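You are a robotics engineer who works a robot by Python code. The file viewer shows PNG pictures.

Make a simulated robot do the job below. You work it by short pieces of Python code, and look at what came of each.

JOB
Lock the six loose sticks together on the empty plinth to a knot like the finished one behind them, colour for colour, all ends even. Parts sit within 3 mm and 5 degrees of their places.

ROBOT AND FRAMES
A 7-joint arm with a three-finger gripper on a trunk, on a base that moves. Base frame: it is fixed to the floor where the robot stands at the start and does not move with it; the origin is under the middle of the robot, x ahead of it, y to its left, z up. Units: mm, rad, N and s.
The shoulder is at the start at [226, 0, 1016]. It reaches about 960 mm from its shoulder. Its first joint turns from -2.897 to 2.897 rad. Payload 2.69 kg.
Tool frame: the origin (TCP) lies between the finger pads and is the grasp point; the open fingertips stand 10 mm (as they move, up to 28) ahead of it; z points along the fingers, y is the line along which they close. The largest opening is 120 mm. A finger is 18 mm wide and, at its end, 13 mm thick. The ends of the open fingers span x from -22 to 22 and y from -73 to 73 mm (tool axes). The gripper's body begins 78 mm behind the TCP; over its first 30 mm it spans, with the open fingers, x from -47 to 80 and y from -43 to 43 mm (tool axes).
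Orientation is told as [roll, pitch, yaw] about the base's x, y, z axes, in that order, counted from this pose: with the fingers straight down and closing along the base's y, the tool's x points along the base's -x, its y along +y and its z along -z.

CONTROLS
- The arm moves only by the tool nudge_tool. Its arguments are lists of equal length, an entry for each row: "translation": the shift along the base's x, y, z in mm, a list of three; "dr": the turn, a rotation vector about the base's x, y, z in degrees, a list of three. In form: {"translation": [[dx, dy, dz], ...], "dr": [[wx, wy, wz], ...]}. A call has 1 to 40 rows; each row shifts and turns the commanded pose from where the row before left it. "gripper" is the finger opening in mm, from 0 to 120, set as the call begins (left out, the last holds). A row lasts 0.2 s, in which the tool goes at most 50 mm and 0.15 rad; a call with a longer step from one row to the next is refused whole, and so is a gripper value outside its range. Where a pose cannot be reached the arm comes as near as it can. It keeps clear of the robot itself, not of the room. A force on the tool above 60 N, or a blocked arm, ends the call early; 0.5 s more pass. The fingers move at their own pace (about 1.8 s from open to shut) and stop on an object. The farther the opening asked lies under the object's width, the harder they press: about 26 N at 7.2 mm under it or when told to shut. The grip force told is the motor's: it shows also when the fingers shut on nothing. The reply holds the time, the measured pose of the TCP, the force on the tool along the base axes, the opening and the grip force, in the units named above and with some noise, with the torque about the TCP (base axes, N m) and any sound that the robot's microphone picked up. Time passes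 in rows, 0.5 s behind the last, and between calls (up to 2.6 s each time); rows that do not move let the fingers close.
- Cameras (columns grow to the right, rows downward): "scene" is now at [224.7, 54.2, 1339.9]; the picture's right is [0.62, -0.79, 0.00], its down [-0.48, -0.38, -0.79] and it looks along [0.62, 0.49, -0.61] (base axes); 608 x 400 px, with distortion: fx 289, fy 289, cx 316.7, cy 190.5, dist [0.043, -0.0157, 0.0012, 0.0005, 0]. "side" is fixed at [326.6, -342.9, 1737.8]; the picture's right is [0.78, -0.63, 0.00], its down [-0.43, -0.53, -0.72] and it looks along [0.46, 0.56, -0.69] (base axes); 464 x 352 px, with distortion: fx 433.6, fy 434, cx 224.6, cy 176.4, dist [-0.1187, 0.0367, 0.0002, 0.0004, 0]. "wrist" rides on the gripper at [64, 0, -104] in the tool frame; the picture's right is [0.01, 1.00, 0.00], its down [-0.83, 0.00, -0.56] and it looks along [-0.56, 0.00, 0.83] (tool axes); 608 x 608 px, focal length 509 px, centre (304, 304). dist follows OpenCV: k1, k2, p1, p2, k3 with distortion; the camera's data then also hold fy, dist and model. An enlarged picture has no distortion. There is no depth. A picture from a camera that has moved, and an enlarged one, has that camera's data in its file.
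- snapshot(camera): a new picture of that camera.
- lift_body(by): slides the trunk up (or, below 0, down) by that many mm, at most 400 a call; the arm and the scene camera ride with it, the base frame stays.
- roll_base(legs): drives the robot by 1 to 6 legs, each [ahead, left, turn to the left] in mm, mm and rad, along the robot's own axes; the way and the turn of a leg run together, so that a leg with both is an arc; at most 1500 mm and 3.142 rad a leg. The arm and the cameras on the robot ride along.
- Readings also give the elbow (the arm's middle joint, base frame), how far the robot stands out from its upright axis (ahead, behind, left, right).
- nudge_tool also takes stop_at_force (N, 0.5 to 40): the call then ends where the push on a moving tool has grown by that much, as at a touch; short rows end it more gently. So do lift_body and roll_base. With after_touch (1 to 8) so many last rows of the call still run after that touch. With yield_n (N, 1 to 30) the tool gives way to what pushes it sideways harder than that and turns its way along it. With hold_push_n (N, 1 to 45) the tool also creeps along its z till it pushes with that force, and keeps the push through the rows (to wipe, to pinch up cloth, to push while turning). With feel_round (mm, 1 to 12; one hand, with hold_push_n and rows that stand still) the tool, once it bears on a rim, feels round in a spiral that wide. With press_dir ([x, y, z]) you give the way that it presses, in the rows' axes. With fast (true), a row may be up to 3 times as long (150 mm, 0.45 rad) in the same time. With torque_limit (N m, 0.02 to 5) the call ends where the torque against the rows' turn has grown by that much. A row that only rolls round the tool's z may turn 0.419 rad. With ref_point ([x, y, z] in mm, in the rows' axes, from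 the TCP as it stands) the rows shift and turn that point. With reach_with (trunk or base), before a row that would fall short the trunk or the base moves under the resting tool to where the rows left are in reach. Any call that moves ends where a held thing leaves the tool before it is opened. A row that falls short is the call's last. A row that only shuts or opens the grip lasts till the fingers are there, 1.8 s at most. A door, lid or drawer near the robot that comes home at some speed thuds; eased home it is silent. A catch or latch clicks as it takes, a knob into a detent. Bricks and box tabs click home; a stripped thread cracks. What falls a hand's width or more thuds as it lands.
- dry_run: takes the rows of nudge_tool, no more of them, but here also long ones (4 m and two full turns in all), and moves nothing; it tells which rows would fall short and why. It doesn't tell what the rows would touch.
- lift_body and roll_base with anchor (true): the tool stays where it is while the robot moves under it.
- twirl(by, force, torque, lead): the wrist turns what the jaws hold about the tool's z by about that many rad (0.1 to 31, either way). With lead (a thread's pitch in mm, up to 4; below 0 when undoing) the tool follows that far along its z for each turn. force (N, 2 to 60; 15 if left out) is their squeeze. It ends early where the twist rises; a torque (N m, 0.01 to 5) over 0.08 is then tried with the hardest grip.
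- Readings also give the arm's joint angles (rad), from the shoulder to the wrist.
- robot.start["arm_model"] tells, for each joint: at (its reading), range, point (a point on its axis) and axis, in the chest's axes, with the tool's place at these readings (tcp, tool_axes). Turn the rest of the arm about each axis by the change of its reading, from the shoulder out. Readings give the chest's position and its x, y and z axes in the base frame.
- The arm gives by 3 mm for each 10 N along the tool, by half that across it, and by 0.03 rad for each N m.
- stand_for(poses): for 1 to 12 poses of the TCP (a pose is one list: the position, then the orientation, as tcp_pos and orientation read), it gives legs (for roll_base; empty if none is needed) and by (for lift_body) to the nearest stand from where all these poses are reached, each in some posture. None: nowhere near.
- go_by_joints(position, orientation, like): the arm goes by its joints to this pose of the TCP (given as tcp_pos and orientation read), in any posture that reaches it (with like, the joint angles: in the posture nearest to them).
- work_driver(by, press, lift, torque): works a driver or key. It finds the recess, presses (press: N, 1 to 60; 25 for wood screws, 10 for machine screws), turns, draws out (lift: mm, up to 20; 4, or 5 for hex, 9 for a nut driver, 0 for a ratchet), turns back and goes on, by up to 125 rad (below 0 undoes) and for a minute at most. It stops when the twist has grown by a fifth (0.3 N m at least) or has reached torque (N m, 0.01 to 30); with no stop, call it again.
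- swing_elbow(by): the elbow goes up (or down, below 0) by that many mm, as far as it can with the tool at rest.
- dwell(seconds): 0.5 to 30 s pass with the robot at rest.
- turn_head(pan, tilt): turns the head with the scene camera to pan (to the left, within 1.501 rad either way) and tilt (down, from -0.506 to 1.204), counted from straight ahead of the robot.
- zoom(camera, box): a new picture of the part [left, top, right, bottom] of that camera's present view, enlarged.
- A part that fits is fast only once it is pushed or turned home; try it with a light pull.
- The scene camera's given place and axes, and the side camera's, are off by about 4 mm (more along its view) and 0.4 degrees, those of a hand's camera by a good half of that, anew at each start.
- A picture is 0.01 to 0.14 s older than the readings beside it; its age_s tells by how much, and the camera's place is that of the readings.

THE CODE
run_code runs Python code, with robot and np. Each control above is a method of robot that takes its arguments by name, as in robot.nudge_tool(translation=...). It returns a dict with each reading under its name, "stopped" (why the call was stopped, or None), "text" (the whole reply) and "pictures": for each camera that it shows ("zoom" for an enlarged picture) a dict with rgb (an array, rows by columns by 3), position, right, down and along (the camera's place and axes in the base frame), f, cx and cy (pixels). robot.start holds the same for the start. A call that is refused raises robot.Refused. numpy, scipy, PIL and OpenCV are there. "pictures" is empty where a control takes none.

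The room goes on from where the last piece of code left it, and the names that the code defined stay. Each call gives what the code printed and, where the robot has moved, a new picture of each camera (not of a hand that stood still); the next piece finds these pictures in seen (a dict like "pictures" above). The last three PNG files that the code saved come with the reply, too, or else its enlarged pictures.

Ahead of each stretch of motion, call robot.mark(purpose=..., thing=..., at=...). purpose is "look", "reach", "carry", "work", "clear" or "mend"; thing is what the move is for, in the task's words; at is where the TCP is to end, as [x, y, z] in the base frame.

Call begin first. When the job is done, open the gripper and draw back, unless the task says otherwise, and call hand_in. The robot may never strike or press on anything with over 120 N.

Request:
begin()

```text
The code runs in /workdir/runs/start0.
clock: 0.0
tcp_pos: [505.0, -326.8, 1090.7]
orientation: [0.001, 0.002, -0.003]
ft_force: [-0.9, 0.2, -0.4]
moment: [-0.01, 0.02, -0.01]
finger_gap: 119.8
finger_force: 0.1
joint angles: [1.796, 1.948, -1.059, 1.689, 2.049, -1.99, 0.098]
elbow: [182.6, -324.9, 1167.4]
trunk travel left (down, up): [-593.0, 20.0]
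robot x, y, heading: [-4.2, 2.1, 0.001]
stands out: [553.0, 306.0, 306.0, 409.0]
chest position: [125.8, -0.6, 1014.9]
chest axes: [[1.0, 0.0, 0.0], [0.0, 1.0, 0.0], [0.0, 0.0, 1.0]]
head pan, tilt: [0.667, 0.656]
at 0 s; pictures: scene, wrist, side
```

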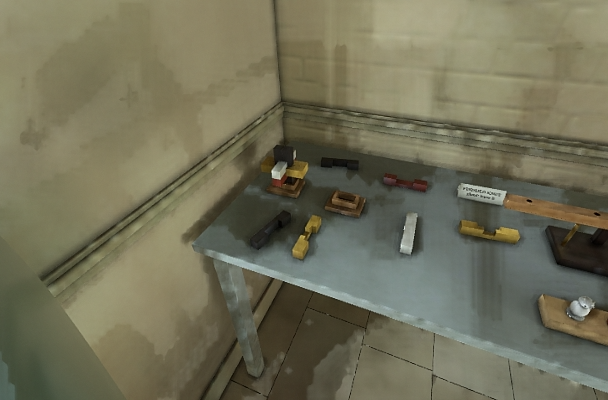

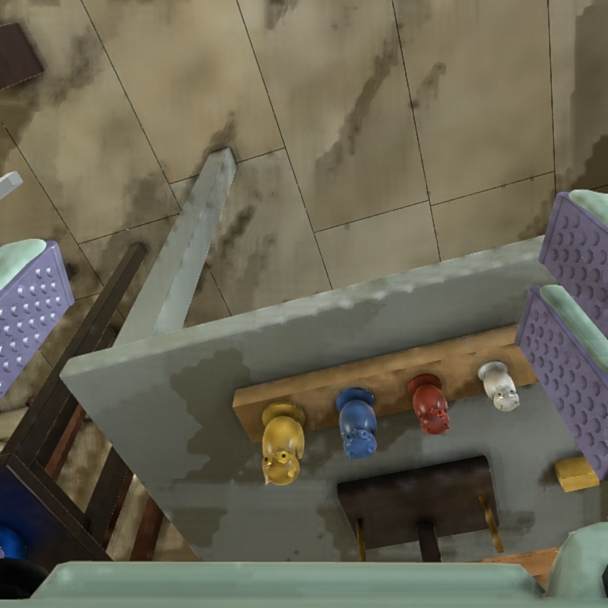

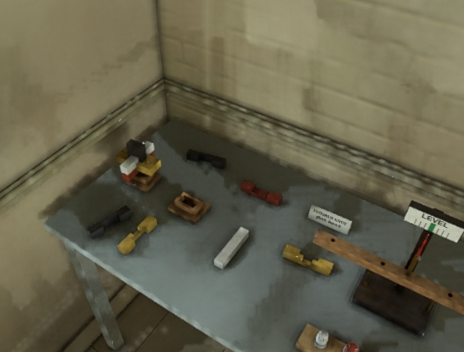

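```python
import pickle, os
print(robot.start.keys())
for k,v in robot.start['pictures'].items():
    print(k,{a:(b if a!='rgb' else b.shape) for a,b in v.items()})
print(robot.start['arm_model'])
from PIL import Image
Z={}
def zm(name,cam,box):
    r=robot.zoom(camera=cam,box=box); p=r['pictures']['zoom']; Z[name]=p
    Image.fromarray(p['rgb']).save(name+'.png'); 
    print(name,{a:(b if a!='rgb' else b.shape) for a,b in p.items()})
    return p
zm('sc_knot','scene',[250,135,320,205])
zm('sd_knot','side',[110,130,175,195])
zm('sc_all','scene',[235,130,535,280])
```

```text
dict_keys(['stopped', 'text', 'clock', 'tcp_pos', 'orientation', 'ft_force', 'moment', 'finger_gap', 'finger_force', 'joint angles', 'elbow', 'trunk travel left (down, up)', 'robot x, y, heading', 'stands out', 'chest position', 'chest axes', 'head pan, tilt', 'pictures', 'arm_model'])
scene {'position': array([ 224.7,   54.2, 1339.9]), 'right': array([ 0.619 , -0.7854,  0.    ]), 'down': array([-0.4789, -0.3775, -0.7926]), 'along': array([ 0.6224,  0.4906, -0.6098]), 'f': 289.0, 'cx': 316.7, 'cy': 190.5, 'fy': 289.0, 'dist': array([ 0.043 , -0.0157,  0.0012,  0.0005,  0.    ]), 'model': 'radial', 'age_s': 0.13, 'rgb': (400, 608, 3)}
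wrist {'position': array([ 441.4, -326.2, 1193.9]), 'right': array([-0.004 ,  1.    , -0.0012]), 'down': array([0.8306, 0.0041, 0.5568]), 'along': array([ 0.5568,  0.0012, -0.8306]), 'f': 508.6, 'cx': 304.0, 'cy': 304.0, 'age_s': 0.116, 'rgb': (608, 608, 3)}
side {'position': array([ 326.6, -342.9, 1737.8]), 'right': array([ 0.7762, -0.6305,  0.    ]), 'down': array([-0.4343, -0.5346, -0.725 ]), 'along': array([ 0.4572,  0.5627, -0.6887]), 'f': 433.6, 'cx': 224.6, 'cy': 176.4, 'fy': 434.0, 'dist': array([-0.1187,  0.0367,  0.0002,  0.0004,  0.    ]), 'model': 'radial', 'age_s': 0.138, 'rgb': (352, 464, 3)}
{'at': [1.79647, 1.94849, -1.05994, 1.6893, 2.04849, -1.9902, 0.09721], 'range': [[-2.86234, 2.86234], [-1.15192, 2.16421], [-2.56563, 2.56563], [0.03491, 2.56563], [-2.86234, 2.86234], [-2.00713, 2.00713], [-3.00197, 3.00197]], 'point': [[100.0, 0.0, 100.0], [100.0, 0.0, 0.0], [77.5, -97.8, 39.8], [56.5, -326.8, 148.8], [157.7, -348.5, 210.6], [380.2, -327.0, 310.4], [380.2, -327.0, 240.4]], 'axis': [[0.0, 0.0, -1.0], [-0.9746, 0.2238, 0.0], [-0.2081, -0.9059, 0.3688], [-0.4045, 0.423, 0.8108], [0.9089, 0.0878, 0.4076], [0.096, -0.9954, 0.0002], [0.0005, -0.0001, -1.0]], 'slides': [False, False, False, False, False, False, False], 'tcp': [380.3, -327.1, 75.0], 'tool_axes': [[-1.0, 0.0011, -0.0005], [0.0011, 1.0, -0.0001], [0.0005, -0.0001, -1.0]]}
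sc_knot {'position': array([ 224.7,   54.2, 1339.9]), 'right': array([ 0.619 , -0.7854,  0.    ]), 'down': array([-0.4789, -0.3775, -0.7926]), 'along': array([ 0.6224,  0.4906, -0.6098]), 'f': 1639.0, 'cx': 483.2, 'cy': 314.4, 'age_s': 0.13, 'rgb': (397, 608, 3)}
sd_knot {'position': array([ 326.6, -342.9, 1737.8]), 'right': array([ 0.7762, -0.6305,  0.    ]), 'down': array([-0.4343, -0.5346, -0.725 ]), 'along': array([ 0.4572,  0.5627, -0.6887]), 'f': 2344.3, 'cx': 679.1, 'cy': 253.2, 'age_s': 0.138, 'rgb': (354, 464, 3)}
sc_all {'position': array([ 224.7,   54.2, 1339.9]), 'right': array([ 0.619 , -0.7854,  0.    ]), 'down': array([-0.4789, -0.3775, -0.7926]), 'along': array([ 0.6224,  0.4906, -0.6098]), 'f': 594.7, 'cx': 167.6, 'cy': 168.9, 'age_s': 0.13, 'rgb': (397, 608, 3)}
at 0 s; pictures: sc_knot.png, sd_knot.png, sc_all.png
```

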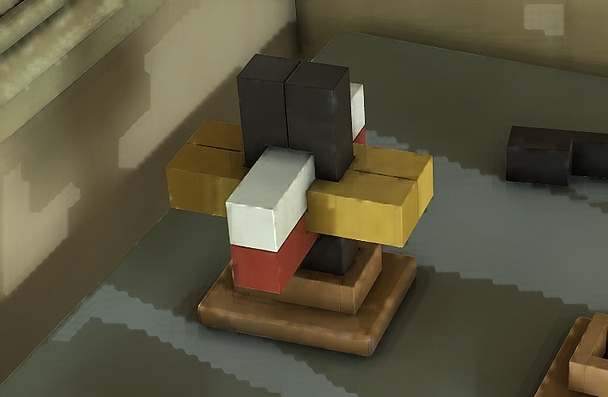

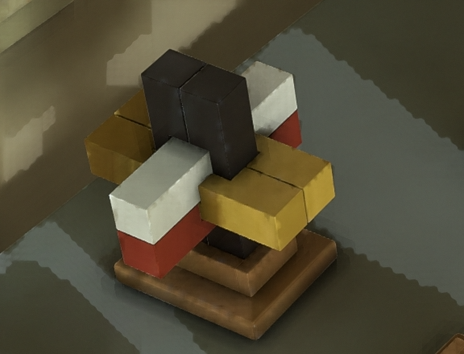

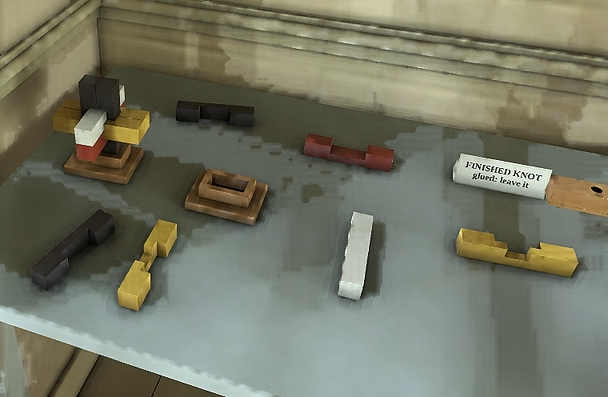

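```python
def zm(name,cam,box,save=True):
    r=robot.zoom(camera=cam,box=box); p=r['pictures']['zoom']; Z[name]=p
    if save: Image.fromarray(p['rgb']).save(name+'.png')
    return p
def tile(names,fn,cols=2,scale=1.0,gamma=1.0):
    ims=[Z[n]['rgb'] for n in names]
    h=max(i.shape[0] for i in ims); w=max(i.shape[1] for i in ims)
    rows=(len(ims)+cols-1)//cols
    T=np.zeros((rows*h,cols*w,3),np.uint8)
    for k,i in enumerate(ims):
        T[(k//cols)*h:(k//cols)*h+i.shape[0],(k%cols)*w:(k%cols)*w+i.shape[1]]=i
    T=(255*(T/255.)**gamma).astype(np.uint8)
    im=Image.fromarray(T)
    if scale!=1: im=im.resize((int(T.shape[1]*scale),int(T.shape[0]*scale)),Image.LANCZOS)
    im.save(fn)
sc={'kA':(270,230),'yA':(307,237),'kB':(340,163),'red':(405,182),'white':(409,234),'yB':(490,232)}
sd={'kA':(110,222),'yA':(138,235),'kB':(206,159),'red':(261,193),'white':(232,248),'yB':(307,261)}
for n,(u,v) in sc.items():
    zm('sc_'+n,'scene',[u-38,v-26,u+38,v+26],False)
for n,(u,v) in sd.items():
    zm('sd_'+n,'side',[u-32,v-24,u+32,v+24],False)
tile(['sc_'+n for n in sc],'t1.png',gamma=0.7)
tile(['sd_'+n for n in sd],'t2.png',gamma=0.7,scale=1.3)
```

```text
at 0 s; pictures: t1.png, t2.png
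```

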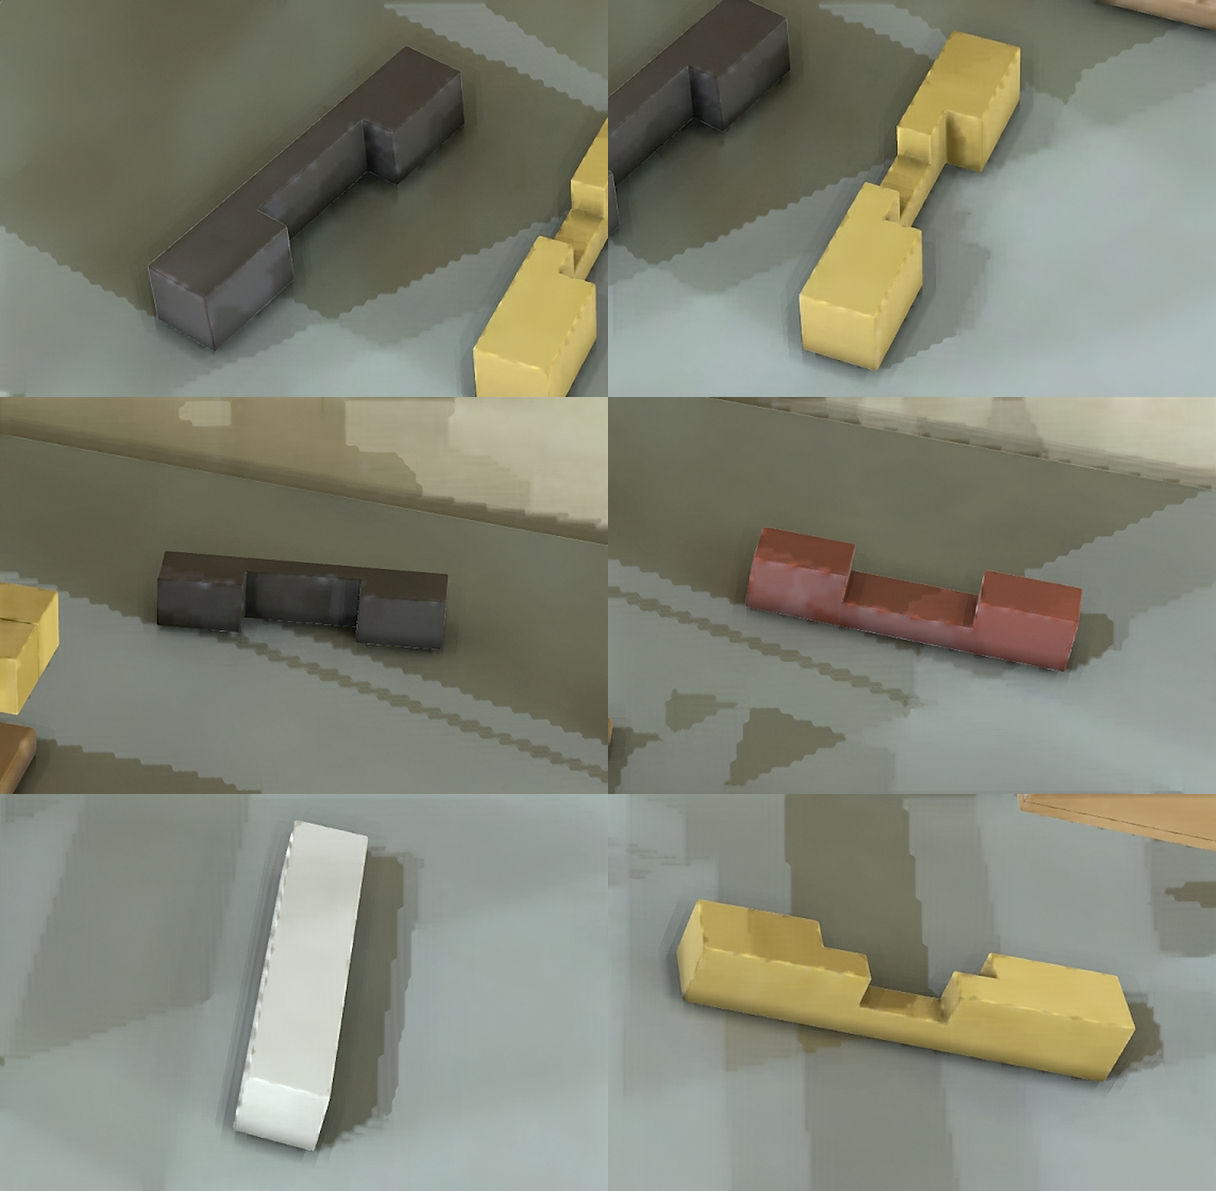

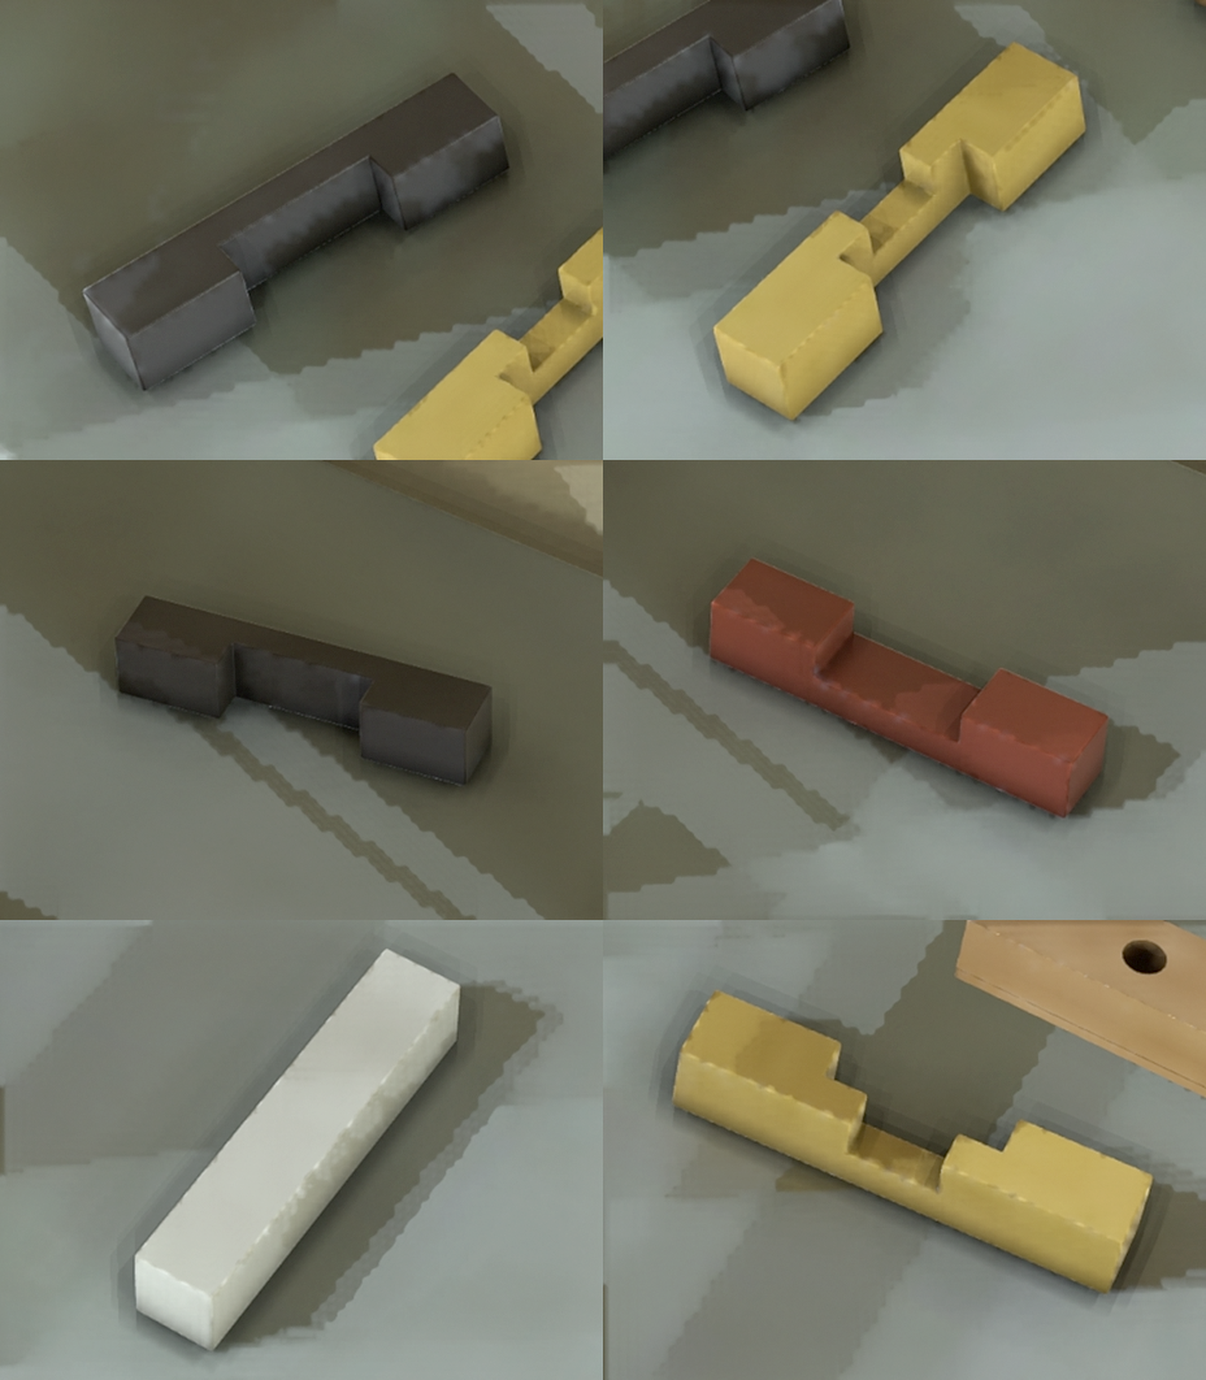

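```python
np.set_printoptions(precision=2,suppress=True,linewidth=160)
def ray(p,uv):
    d=p['along']+p['right']*(uv[0]-p['cx'])/p['f']+p['down']*(uv[1]-p['cy'])/p['f']
    return p['position'],d/np.linalg.norm(d)
def proj(p,X):
    X=np.atleast_2d(X)-p['position']
    z=X@p['along']
    return np.stack([p['cx']+p['f']*(X@p['right'])/z,p['cy']+p['f']*(X@p['down'])/z],-1)
def tri(obs):
    A=np.zeros((3,3));b=np.zeros(3);R=[]
    for p,uv in obs:
        o,d=ray(p,uv);M=np.eye(3)-np.outer(d,d);A+=M;b+=M@o;R.append((o,M))
    X=np.linalg.solve(A,b)
    return X,[np.linalg.norm(M@(X-o)) for o,M in R]
def onz(p,uv,z):
    o,d=ray(p,uv);return o+d*(z-o[2])/d[2]
def T1(n,x,y):
    k=list(sc).index(n);return (Z['sc_'+n],(x-608*(k%2),y-397*(k//2)))
def T2(n,x,y):
    k=list(sd).index(n);return (Z['sd_'+n],(x/1.3-464*(k%2),y/1.3-354*(k//2)))
C={'white':[((296,822),(386,949)),((367,836),(460,986)),((328,1097),(211,1293)),((245,1079),(135,1254)),((235,1130),(136,1309)),((316,1150),(213,1351))],
'kA':[((407,46),(454,72)),((461,73),(500,116)),((205,297),(127,336)),((148,267),(83,291)),((214,349),(143,389)),((464,123),(509,167))],
'yA':[((954,31),(1016,42)),((1020,47),(1078,77)),((876,314),(779,364)),((800,291),(713,325)),((876,371),(793,420))],
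'kB':[((165,551),(146,596)),((447,574),(491,687)),((446,601),(469,729)),((158,579),(116,637)),((444,649),(466,784))],
'red':[((764,528),(752,558)),((1081,589),(1108,714)),((1073,619),(1072,762)),((751,560),(711,602)),((1064,670),(1067,817))],
'yB':[((699,900),(716,991)),((1118,976),(1152,1175)),((1134,1027),(1124,1238)),((1104,1081),(1108,1293))]}
P={}
for n,l in C.items():
    P[n]=[]
    for a,b in l:
        X,e=tri([T1(n,*a),T2(n,*b)]);P[n].append(X);print(n,X,np.array(e))
    print('  d01',np.linalg.norm(P[n][0]-P[n][1]),'d12',np.linalg.norm(P[n][2]-P[n][1]))
zm('sc_pl','scene',[307,177,383,229]);zm('sd_pl','side',[156,182,220,230])
tile(['sc_pl','sd_pl'],'t1.png',gamma=0.7,scale=1.5)
```

```text
white [850.47 229.05 807.34] [1.73 1.73]
white [858.57 205.32 807.33] [1.15 1.15]
white [732.4  165.44 809.84] [1.68 1.68]
white [724.99 189.69 807.97] [1.75 1.75]
white [723.55 188.08 785.59] [1.42 1.42]
white [731.66 163.87 785.67] [1.17 1.17]
  d01 25.071083866657002 d12 132.35127732036617
kA [641.38 500.61 809.46] [1.89 1.89]
kA [643.57 476.13 808.32] [1.77 1.77]
kA [511.09 464.38 813.73] [1.8 1.8]
kA [508.83 488.97 813.09] [1.88 1.88]
kA [510.25 463.34 790.42] [1.66 1.66]
kA [642.49 475.42 785.24] [1.93 1.93]
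  d01 24.599392497094623 d12 133.1188460364506
yA [675.06 424.64 809.21] [1.71 1.71]
yA [681.95 400.22 810.15] [1.41 1.41]
yA [555.92 358.65 815.31] [1.44 1.44]
yA [548.22 382.82 815.32] [1.31 1.31]
yA [556.02 359.79 787.47] [1.41 1.41]
  d01 25.389390621476373 d12 132.80794064964488
kB [938.19 594.96 804.04] [2.22 2.22]
kB [1002.18  479.67  804.25] [1.99 1.99]
kB [983.08 468.28 803.44] [1.93 1.93]
kB [916.57 582.69 804.22] [2.58 2.58]
kB [979.44 465.17 781.25] [2.61 2.61]
  d01 131.86023975594603 d12 22.25325171168084
red [986.26 368.19 804.71] [2.24 2.24]
red [1027.06  243.27  804.68] [2.04 2.04]
red [1005.08  237.27  803.57] [1.04 1.04]
red [963.17 362.01 803.29] [2.29 2.29]
red [1003.96  235.26  779.59] [1.66 1.66]
  d01 131.40971064604824 d12 22.813948955694695
yB [907.21 105.19 807.08] [1.17 1.17]
yB [956.03 -16.77 807.13] [1.09 1.09]
yB [934.4  -25.44 806.34] [1.24 1.24]
yB [933.28 -26.04 781.59] [1.09 1.09]
  d01 131.3677294534934 d12 23.317341739616072
at 0 s; pictures: sc_pl.png, sd_pl.png, t1.png
```

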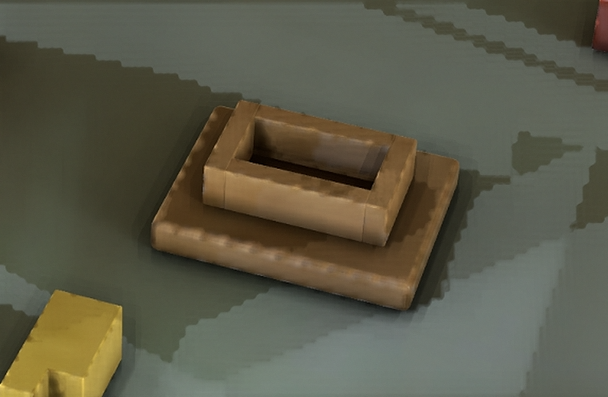

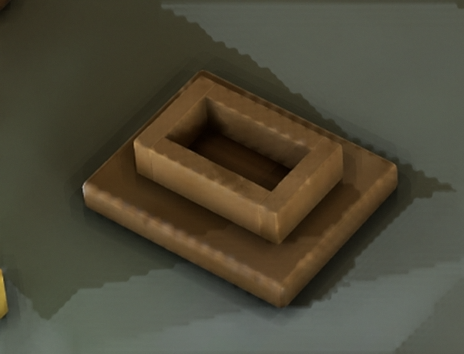

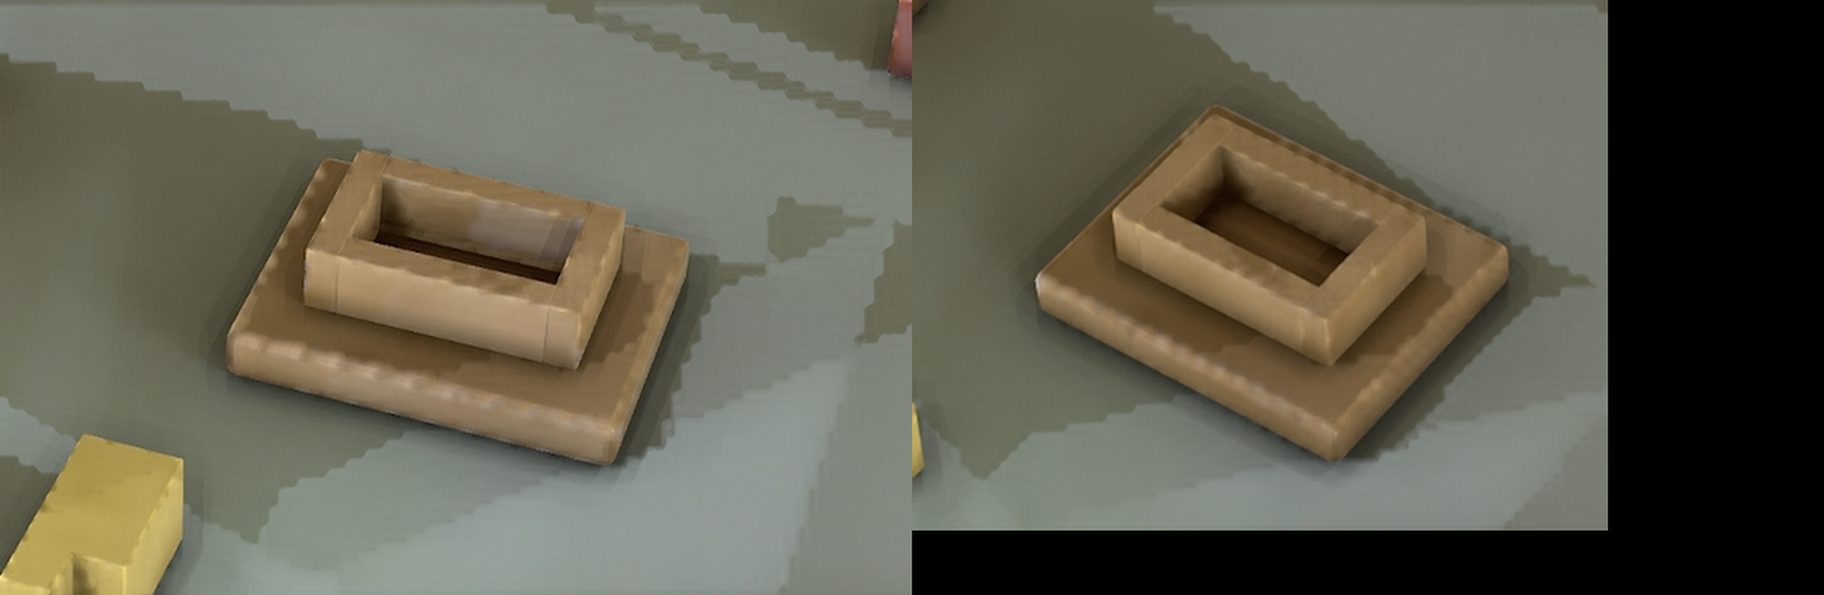

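```python
def U1(x,y): return (Z['sc_pl'],(x/1.5,y/1.5))
def U2(x,y): return (Z['sd_pl'],(x/1.5-608,y/1.5))
L={'in_bl':((383,177),(1222,146)),'in_br':((587,216),(1380,222)),'in_fr':((557,284),(1320,287)),'in_fl':((346,237),(1162,206)),
'out_fl':((306,252),(1113,211)),'out_fr':((583,312),(1331,321)),'out_br':((627,209),(1425,217)),
'outb_fr':((577,369),(1331,365)),'outb_fl':((305,304),(1115,253)),
'base_fr':((615,435),(1339,434)),'base_fl':((227,338),(1035,277)),'base_br':((689,240),(1508,248)),'base_bl':((325,158),(1215,104)),'baseb_fr':((611,465),(1337,462))}
PL={}
for n,(a,b) in L.items():
    X,e=tri([U1(*a),U2(*b)]);PL[n]=X;print(n,X,np.array(e))
K={'k_bl':((255,54),(171,49)),'k_br':((349,67),(246,78)),'k_fr':((333,93),(217,104)),'k_fl':((237,77),(141,74)),
'w_fl':((226,202),(109,193)),'w_fr':((274,211),(147,210)),'y_fr':((402,205),(277,219)),'y_br':((433,155),(331,162)),'y_fl':((166,168),(84,143)),'basefr':((370,343),(256,324))}
for n,(a,b) in K.items():
    X,e=tri([(Z['sc_knot'],a),(Z['sd_knot'],b)]);print(n,X,np.array(e))
import cv2
def undist(p,uv):
    Kk=np.array([[p['f'],0,p['cx']],[0,p['fy'],p['cy']],[0,0,1]])
    q=cv2.undistortPoints(np.array([[uv]],float),Kk,p['dist'])[0,0]
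    return (q[0]*p['f']+p['cx'],q[1]*p['f']+p['cy'])
S=robot.start['pictures']
for uv in [(192,245),(400,312),(600,380),(284,143),(600,200)]:
    print('table',onz(S['scene'],undist(S['scene'],uv),784))
for uv in [(60,372),(300,297),(540,238),(195,555)]:
    print('table w',onz(S['wrist'],uv,784))
for uv in [(460,190),(505,200)]:
    print('sign',onz(S['scene'],undist(S['scene'],uv),794))
print(tri([(S['scene'],undist(S['scene'],(506,200))),(S['side'],undist(S['side'],(316,238)))]))
```

```text
in_bl [796.35 423.15 813.36] [1.74 1.74]
in_br [811.05 370.56 816.99] [1.53 1.53]
in_fr [785.66 363.19 815.03] [1.54 1.54]
in_fl [771.98 417.25 811.28] [1.27 1.27]
out_fl [759.1  421.01 813.69] [2.1 2.1]
out_fr [781.46 352.75 813.93] [1.29 1.29]
out_br [822.47 365.68 814.88] [1.83 1.83]
outb_fr [780.25 352.31 796.99] [1.77 1.77]
outb_fl [757.52 419.74 798.69] [2.44 2.44]
base_fr [769.38 334.23 793.1 ] [1.94 1.94]
base_fl [737.32 429.08 795.58] [2.08 2.08]
base_br [843.86 357.68 794.93] [1.7 1.7]
base_bl [813.89 453.4  794.55] [1.78 1.78]
baseb_fr [767.3  333.07 784.89] [1.6 1.6]
k_bl [750.46 622.53 925.61] [1.99 1.99]
k_br [768.08 572.12 927.67] [2.09 2.09]
k_fr [744.35 562.22 927.33] [2.87 2.87]
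k_fl [725.79 611.29 927.12] [2.43 2.43]
w_fl [680.65 578.88 887.83] [2.64 2.64]
w_fr [689.78 554.4  887.67] [2.46 2.46]
y_fr [746.78 519.35 874.57] [1.16 1.16]
y_br [795.09 539.57 873.97] [2.17 2.17]
y_fl [696.08 640.2  875.04] [1.71 1.71]
basefr [730.56 532.9  790.42] [3.38 3.38]
table [421.39 608.93 784.  ]
table [579.75 119.31 784.  ]
table [ 677.74 -192.88  784.  ]
table [956.1  797.54 784.  ]
table [1274.63 -182.66  784.  ]
table w [ 804.75 -585.51  784.  ]
table w [ 708.1  -329.49  784.  ]
table w [ 644.29 -115.36  784.  ]
table w [1155.29 -481.95  784.  ]
sign [1056.9  149.2  794. ]
sign [1087.79   32.66  794.  ]
(array([922.47,  33.24, 897.4 ]), [np.float64(2.473210925740276), np.float64(2.4732109257403527)])
at 0 s; pictures: none, as the robot has not moved
```

```python
zm('sc_beam','scene',[450,170,608,275]);zm('sd_beam','side',[275,190,464,334])
tile(['sc_beam','sd_beam'],'t1.png',gamma=0.8,scale=1.5)
```

```text
at 0 s; pictures: sc_beam.png, sd_beam.png, t1.png
```

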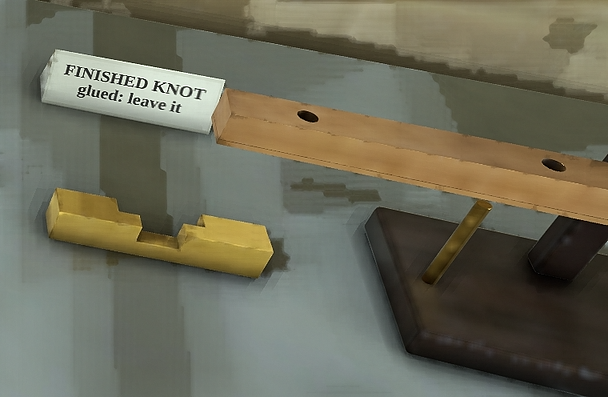

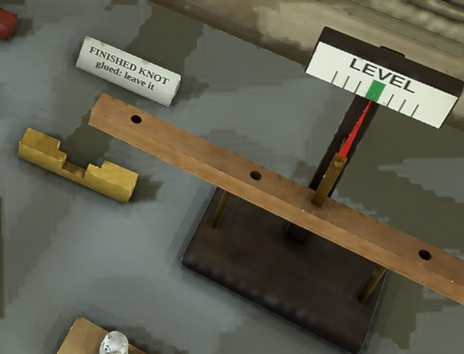

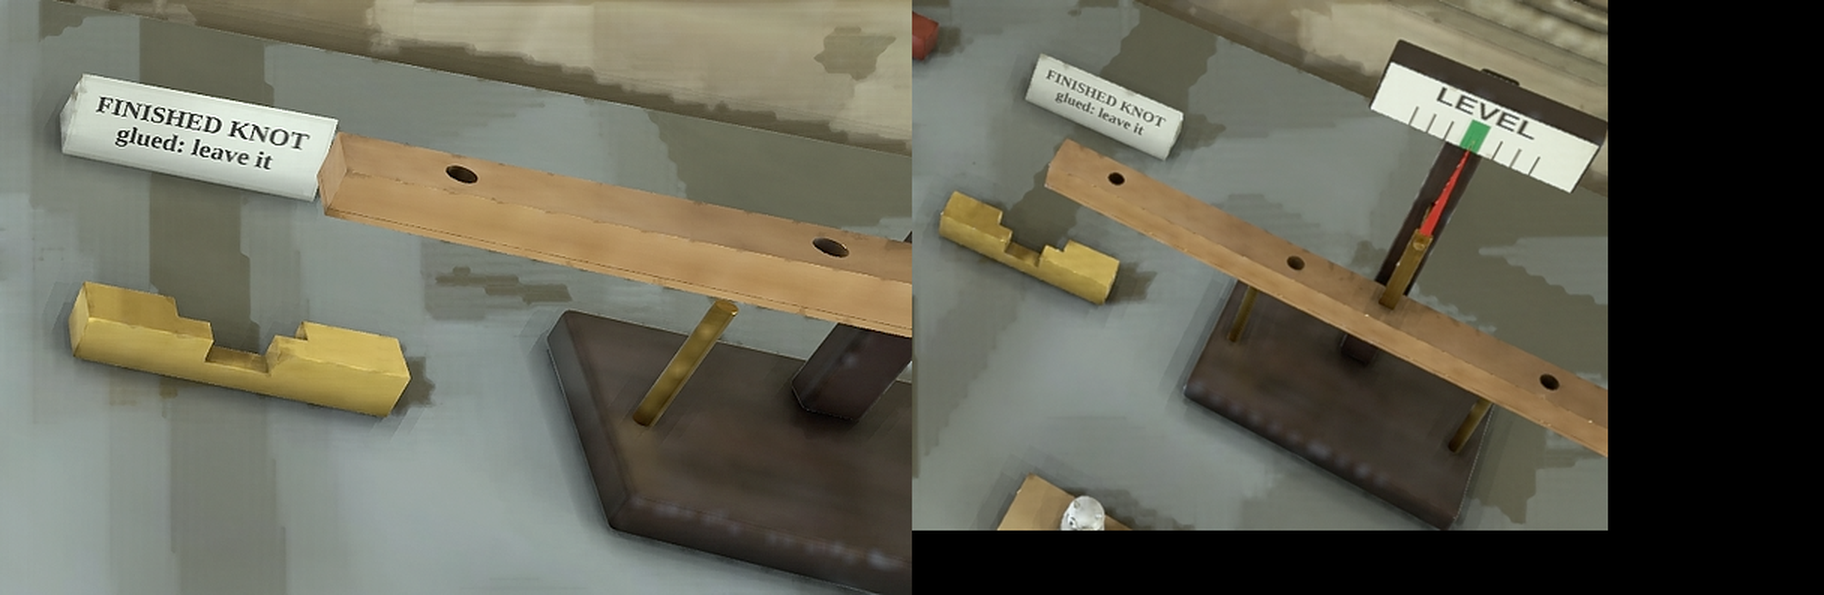

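```python
def V1(x,y): return (Z['sc_beam'],(x/1.5,y/1.5))
def V2(x,y): return (Z['sd_beam'],(x/1.5-608,y/1.5))
for n,(a,b) in {'end_far_top':((341,132),(1065,139)),'end_near_top':((348,172),(1046,172)),'end_near_bot':((325,214),(1046,186)),'hole1':((461,174),(1116,178)),'hole2':((830,247),(1296,263)),'sign_tl':((83,75),(1042,54)),'sign_tr':((338,120),(1183,112)),'sign_br':((312,200),(1165,159)),'base':((613,528),(1186,398))}.items():
    X,e=tri([V1(*a),V2(*b)]);print(n,X,np.array(e))

lib=r'''
import numpy as np, cv2
from scipy.spatial.transform import Rotation as Ro
from scipy.optimize import least_squares
from scipy.ndimage import map_coordinates, gaussian_filter
from PIL import Image
def Rz(deg): return Ro.from_euler('z',deg,degrees=True).as_matrix()
def Rv(v): return Ro.from_rotvec(np.radians(v)).as_matrix()
R0=np.diag([-1.,1,-1])
def Rtool(o): return Ro.from_euler('xyz',o).as_matrix()@R0
def ori(R): return Ro.from_matrix(R@R0.T).as_euler('xyz')
def proj(p,X):
    X=np.atleast_2d(X)-p['position']; z=X@p['along']
    return np.stack([p['cx']+p['f']*(X@p['right'])/z,p['cy']+p['f']*(X@p['down'])/z],-1)
def grid_model(xs,ys,zs,occ):
    """occ[i,j,k] cells; returns boxes and edges (p0,p1,convex)"""
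    G=[np.array(xs,float),np.array(ys,float),np.array(zs,float)]
    boxes=[(np.array([G[0][i],G[1][j],G[2][k]]),np.array([G[0][i+1],G[1][j+1],G[2][k+1]])) for i,j,k in zip(*np.nonzero(occ))]
    O=np.pad(occ,1);E=[]
    for a in range(3):
        b,c=[(1,2),(0,2),(0,1)][a]
        for j in range(len(G[b])):
            for k in range(len(G[c])):
                for i in range(len(G[a])-1):
                    q=[]
                    for dj in (0,1):
                        for dk in (0,1):
                            ix=[0,0,0];ix[a]=i+1;ix[b]=j+dj;ix[c]=k+dk;q.append(O[tuple(ix)])
                    s=sum(q)
                    if s in (1,3):
                        p0=np.zeros(3);p0[a]=G[a][i];p0[b]=G[b][j];p0[c]=G[c][k];p1=p0.copy();p1[a]=G[a][i+1]
                        E.append((p0,p1,s==1))
    return boxes,E
def stick(kind,W=24.,L=132.,N=48.6,n=24.6,d=0.3):
    # x along, side notch faces +y, top notch faces +z
    h=W/2;xs=[-L/2,-N/2,-n/2,n/2,N/2,L/2];occ=np.ones((5,2,2),bool)
    if kind in 'ky': occ[1:4,1,:]=False
    if kind=='r': occ[1:4,:,1]=False
    if kind=='y': occ[2,:,1]=False
    return grid_model(xs,[-h,-d,h],[-h,-d,h],occ)
def plinth(a=51.,b=26.,A=72.,B=45.,H=20.,BA=100.,BB=80.,T=11.):
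    # origin: socket floor centre; x = key axis (short), y = long
    xs=[-BB/2,-B/2,-b/2,b/2,B/2,BB/2];ys=[-BA/2,-A/2,-a/2,a/2,A/2,BA/2];occ=np.zeros((5,5,2),bool)
    occ[:,:,0]=True;occ[1:4,1:4,1]=True;occ[2,2,1]=False
    return grid_model(xs,ys,[-T,0,H],occ)
def occluded(cam,X,objs,eps=0.4):
    out=np.zeros(len(X),bool)
    for (boxes,_),R,t in objs:
        o=(cam-t)@R;Y=(X-t)@R;D=Y-o;Ln=np.linalg.norm(D,axis=1);D=D/Ln[:,None]
        D=np.where(abs(D)<1e-9,1e-9,D)
        for lo,hi in boxes:
            t1=(lo-o)/D;t2=(hi-o)/D
            tn=np.minimum(t1,t2).max(1);tf=np.minimum(np.maximum(t1,t2).min(1),Ln)
            out|=(tf-np.maximum(tn,0)>eps)
    return out
def samples(model,step=2.,margin=1.5):
    Pn=[];T=[];I=[];Fr=[]
    for e,(p0,p1,cvx) in enumerate(model[1]):
        l=np.linalg.norm(p1-p0);m=max(1,int((l-2*margin)/step))
        for s in (np.linspace(margin,l-margin,m) if m>1 else [l/2]):
            I.append(e);Fr.append(s/l)
    return np.array(I),np.array(Fr)
def pts(model,I,Fr):
    A=np.array([e[0] for e in model[1]])[I];B=np.array([e[1] for e in model[1]])[I]
    D=B-A
    return A+D*Fr[:,None],D/np.linalg.norm(D,axis=1)[:,None]
def overlay(p,objs,scale=2,gamma=0.7,extra=None,occ=None):
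    im=(255*(p['rgb']/255.)**gamma).astype(np.uint8)
    im=cv2.resize(im,None,fx=scale,fy=scale,interpolation=cv2.INTER_CUBIC)
    for m,R,t in objs:
        I,Fr=samples(m,1.0,0.2);X,_=pts(m,I,Fr);X=X@R.T+t
        v=~occluded(p['position'],X,objs+(occ or []))&((X-p['position'])@p['along']>10)
        for u in proj(p,X[v]):
            x,y=int(round((u[0]+OFF+.5)*scale-.5)),int(round((u[1]+OFF+.5)*scale-.5))
            if 0<=x<im.shape[1] and 0<=y<im.shape[0]: cv2.circle(im,(x,y),1,(0,255,255),-1)
    if extra is not None:
        for u in extra: cv2.circle(im,(int(round((u[0]+OFF+.5)*scale-.5)),int(round((u[1]+OFF+.5)*scale-.5))),1,(255,0,255),-1)
    return im
OFF=-0.5
def montage(ims,fn,cols=2):
    h=max(i.shape[0] for i in ims); w=max(i.shape[1] for i in ims);rows=(len(ims)+cols-1)//cols
    T=np.zeros((rows*h,cols*w,3),np.uint8)
    for k,i in enumerate(ims): T[(k//cols)*h:(k//cols)*h+i.shape[0],(k%cols)*w:(k%cols)*w+i.shape[1]]=i
    Image.fromarray(T).save(fn)
def prep(p):
    if '_g' not in p:
        p['_g']=[gaussian_filter(255*(p['rgb'][...,c]/255.)**0.7,0.9) for c in range(3)]
    return p['_g']
def find_edges(p,obj,objs,rng=6,thr=3.,step=2.,mask=None):
    m,R,t=obj;I,Fr=samples(m,step);X,T=pts(m,I,Fr);X=X@R.T+t;T=T@R.T
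    v=~occluded(p['position'],X,objs)&((X-p['position'])@p['along']>10)
    u=proj(p,X);d=proj(p,X+T*.5)-u;d/=np.linalg.norm(d,axis=1)[:,None];n=np.stack([-d[:,1],d[:,0]],1)
    H,W=p['rgb'].shape[:2];v&=(u[:,0]>rng+2)&(u[:,0]<W-rng-3)&(u[:,1]>rng+2)&(u[:,1]<H-rng-3)
    if mask is not None: v&=mask(u,X)
    I,Fr,u,d,n=I[v],Fr[v],u[v],d[v],n[v]
    if len(I)==0: return I,Fr,u,n
    s=np.arange(-rng-1,rng+1.01,.25);g=prep(p);prof=np.zeros((3,len(u),len(s)))
    for k in (-2,-1,0,1,2):
        q=u[:,None,:]+OFF+n[:,None,:]*s[None,:,None]+d[:,None,:]*k
        for c in range(3): prof[c]+=map_coordinates(g[c],[q[...,1],q[...,0]],order=1,mode='nearest')/5
    gr=np.sqrt(((prof[:,:,8:]-prof[:,:,:-8])**2).sum(0)/3)/2;s=s[4:-4]
    j=(gr*np.exp(-.5*(s/(rng*0.9))**2)).argmax(1);ar=np.arange(len(u))
    for _ in range(4):
        jl=np.clip(j-1,0,len(s)-1);jr=np.clip(j+1,0,len(s)-1)
        j=np.where(gr[ar,jl]>gr[ar,j],jl,np.where(gr[ar,jr]>gr[ar,j],jr,j))
    ok=(gr[ar,j]>thr)&(j>0)&(j<len(s)-1)
    return I[ok],Fr[ok],(u+n*s[j][:,None])[ok],n[ok]
def camfix(p,c):
    """c: 3 shifts (mm) and 3 turns (deg) in the camera's own axes"""
    A=np.stack([p['right'],p['down'],p['along']],1);prep(p);q=dict(p)
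    q['position']=p['position']+A@c[:3];A=A@Rv(c[3:6]);q['right'],q['down'],q['along']=A.T
    return q
def fit(build,x0,prior=None,rngs=(10,6,4,3,2.5),thr=3.,step=2.,verbose=True,mask=None):
    """build(x)->(pics,objs,pairs); pairs: (pic index, obj index); objs may be a list per pic"""
    x=np.array(x0,float)
    for rng in rngs:
        pics,objs,pairs=build(x)
        g=(lambda o,i:o[i]) if isinstance(objs,dict) else (lambda o,i:o)
        M=[find_edges(pics[i],g(objs,i)[j],g(objs,i),rng,thr,step,(lambda u,X,i=i,j=j:mask(i,j,u,X)) if mask else None) for i,j in pairs]
        def res(x):
            pics,objs,_=build(x);r=[]
            for (i,j),(I,Fr,u,n) in zip(pairs,M):
                if len(I)==0: continue
                m,R,t=g(objs,i)[j];X,_=pts(m,I,Fr);e=((proj(pics[i],X@R.T+t)-u)*n).sum(1)
                sc=max(0.6,rng/5);r.append(np.sign(e)*sc*np.sqrt(np.log1p((e/sc)**2)))
            if prior is not None: r.append(prior(x))
            return np.concatenate(r)
        s=least_squares(res,x,diff_step=None,x_scale=1.0,max_nfev=15);x=s.x
    try: sd=np.sqrt(np.diag(np.linalg.inv(s.jac.T@s.jac)))
    except Exception: sd=None
    if verbose: print('n',[len(m[0]) for m in M],'rms',np.sqrt(np.mean(s.fun**2)).round(2))
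    return x,sd,M
'''
open('lib.py','w').write(lib);exec(lib)
names=['kA','yA','kB','red','white','yB'];kind=dict(kA='k',yA='y',kB='k',red='r',white='w',yB='y')
init=dict(kA=(576,482.5,185.1),yA=(615.3,391.5,198.2),kB=(960,531,119),red=(995,302.5,-72),white=(791.6,197.4,17.5),yB=(909.5,35.5,-68.2))
def build(x):
    c1,c2=x[0:6],x[6:12];zt,W,L,N,n,d=x[12:18]
    pics=[];objs=[];pairs=[]
    for k,nm in enumerate(names):
        q=x[18+3*k:21+3*k]
        objs.append((stick(kind[nm],W,L,N,n,d),Rz(q[2]),np.array([q[0],q[1],zt+W/2])))
        pics+=[camfix(Z['sc_'+nm],c1),camfix(Z['sd_'+nm],c2)];pairs+=[(2*k,k),(2*k+1,k)]
    q=x[36:]
    objs.append((plinth(*q[3:]),Rz(q[2]),np.array([q[0],q[1],zt+q[-1]])))
    pics+=[camfix(Z['sc_pl'],c1),camfix(Z['sd_pl'],c2)];pairs+=[(12,6),(13,6)]
    return pics,objs,pairs
x0=np.r_[np.zeros(12),784,24,132,48.6,24.6,.3,np.ravel([init[n] for n in names]),791,393.5,18,53,26,72,44,19,100,80,11]
# first: cameras from the hand-picked corners
def cres(x):
    r=[]
    k=0
    for n,l in C.items():
        for i,(a,b) in enumerate(l):
            pa,ua=T1(n,*a);pb,ub=T2(n,*b);pa=camfix(pa,x[:6]);pb=camfix(pb,x[6:12])
            X,e=tri([(pa,ua),(pb,ub)]);r+=[e[0]*3]
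            if i<(2 if n=='yB' else 4): r.append((X[2]-x[12]-24)/1.2)
    return np.r_[r,x[:12]/np.tile([3,3,5,.3,.3,.3],2)]
s=least_squares(cres,np.r_[np.zeros(12),784]);print(s.x,np.sqrt(np.mean(s.fun**2)))
x0[:13]=s.x
for k,n in enumerate(names):
    pp=[tri([(camfix(T1(n,*a)[0],s.x[:6]),T1(n,*a)[1]),(camfix(T2(n,*b)[0],s.x[6:12]),T2(n,*b)[1])])[0]-P[n][i] for i,(a,b) in enumerate(C[n])]
    x0[18+3*k:20+3*k]+=np.mean(pp,0)[:2]
xf,sdv,M=fit(build,x0,prior=lambda x:x[:12]/np.tile([3,3,5,.3,.3,.3],2)*2,step=3)
print(xf[:12]);print(xf[12:18]);print(xf[18:36].reshape(-1,3));print(xf[36:])
pics,objs,pairs=build(xf)
montage([overlay(pics[i],objs,1,extra=M[i][2]) for i in range(0,14,2)],'t1.png',3)
montage([overlay(pics[i],objs,1,extra=M[i][2]) for i in range(1,14,2)],'t2.png',3)
```

```text
end_far_top [937.01  39.39 909.77] [1.08 1.08]
end_near_top [906.31  29.92 909.88] [1.2 1.2]
end_near_bot [913.81  31.39 883.63] [0.62 0.62]
hole1 [939.79  -5.41 907.78] [0.95 0.95]
hole2 [ 978.62 -126.19  906.92] [0.46 0.46]
sign_tl [1058.55  155.33  817.68] [1.29 1.29]
sign_tr [1097.33   39.92  819.4 ] [1.71 1.71]
sign_br [1080.31   34.36  779.23] [1.36 1.36]
base [ 921.72 -113.02  781.52] [0.07 0.07]
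[ -1.02  -1.28  -3.18   0.43   0.19  -0.09   1.02   1.31   3.07   0.18   0.01  -0.1  792.9 ] 0.7693812220559119
n [136, 133, 156, 151, 124, 118, 156, 129, 123, 135, 47, 54, 260, 274] rms 0.49
[-0.94 -0.35 -2.08  0.43  0.16 -0.08  1.    0.41  1.75  0.15  0.09 -0.13]
[787.82  25.27 131.47  53.62  27.57   0.63]
[[580.16 483.57 184.11]
 [619.67 393.2  197.49]
 [959.5  527.58 119.13]
 [995.12 299.8  -72.17]
 [794.62 196.55  17.71]
 [913.29  35.06 -63.49]]
[793.68 392.58  17.51  53.67  27.76  71.29  44.35  18.44 100.18  78.62  13.46]
at 0 s; pictures: t1.png, t2.png
```

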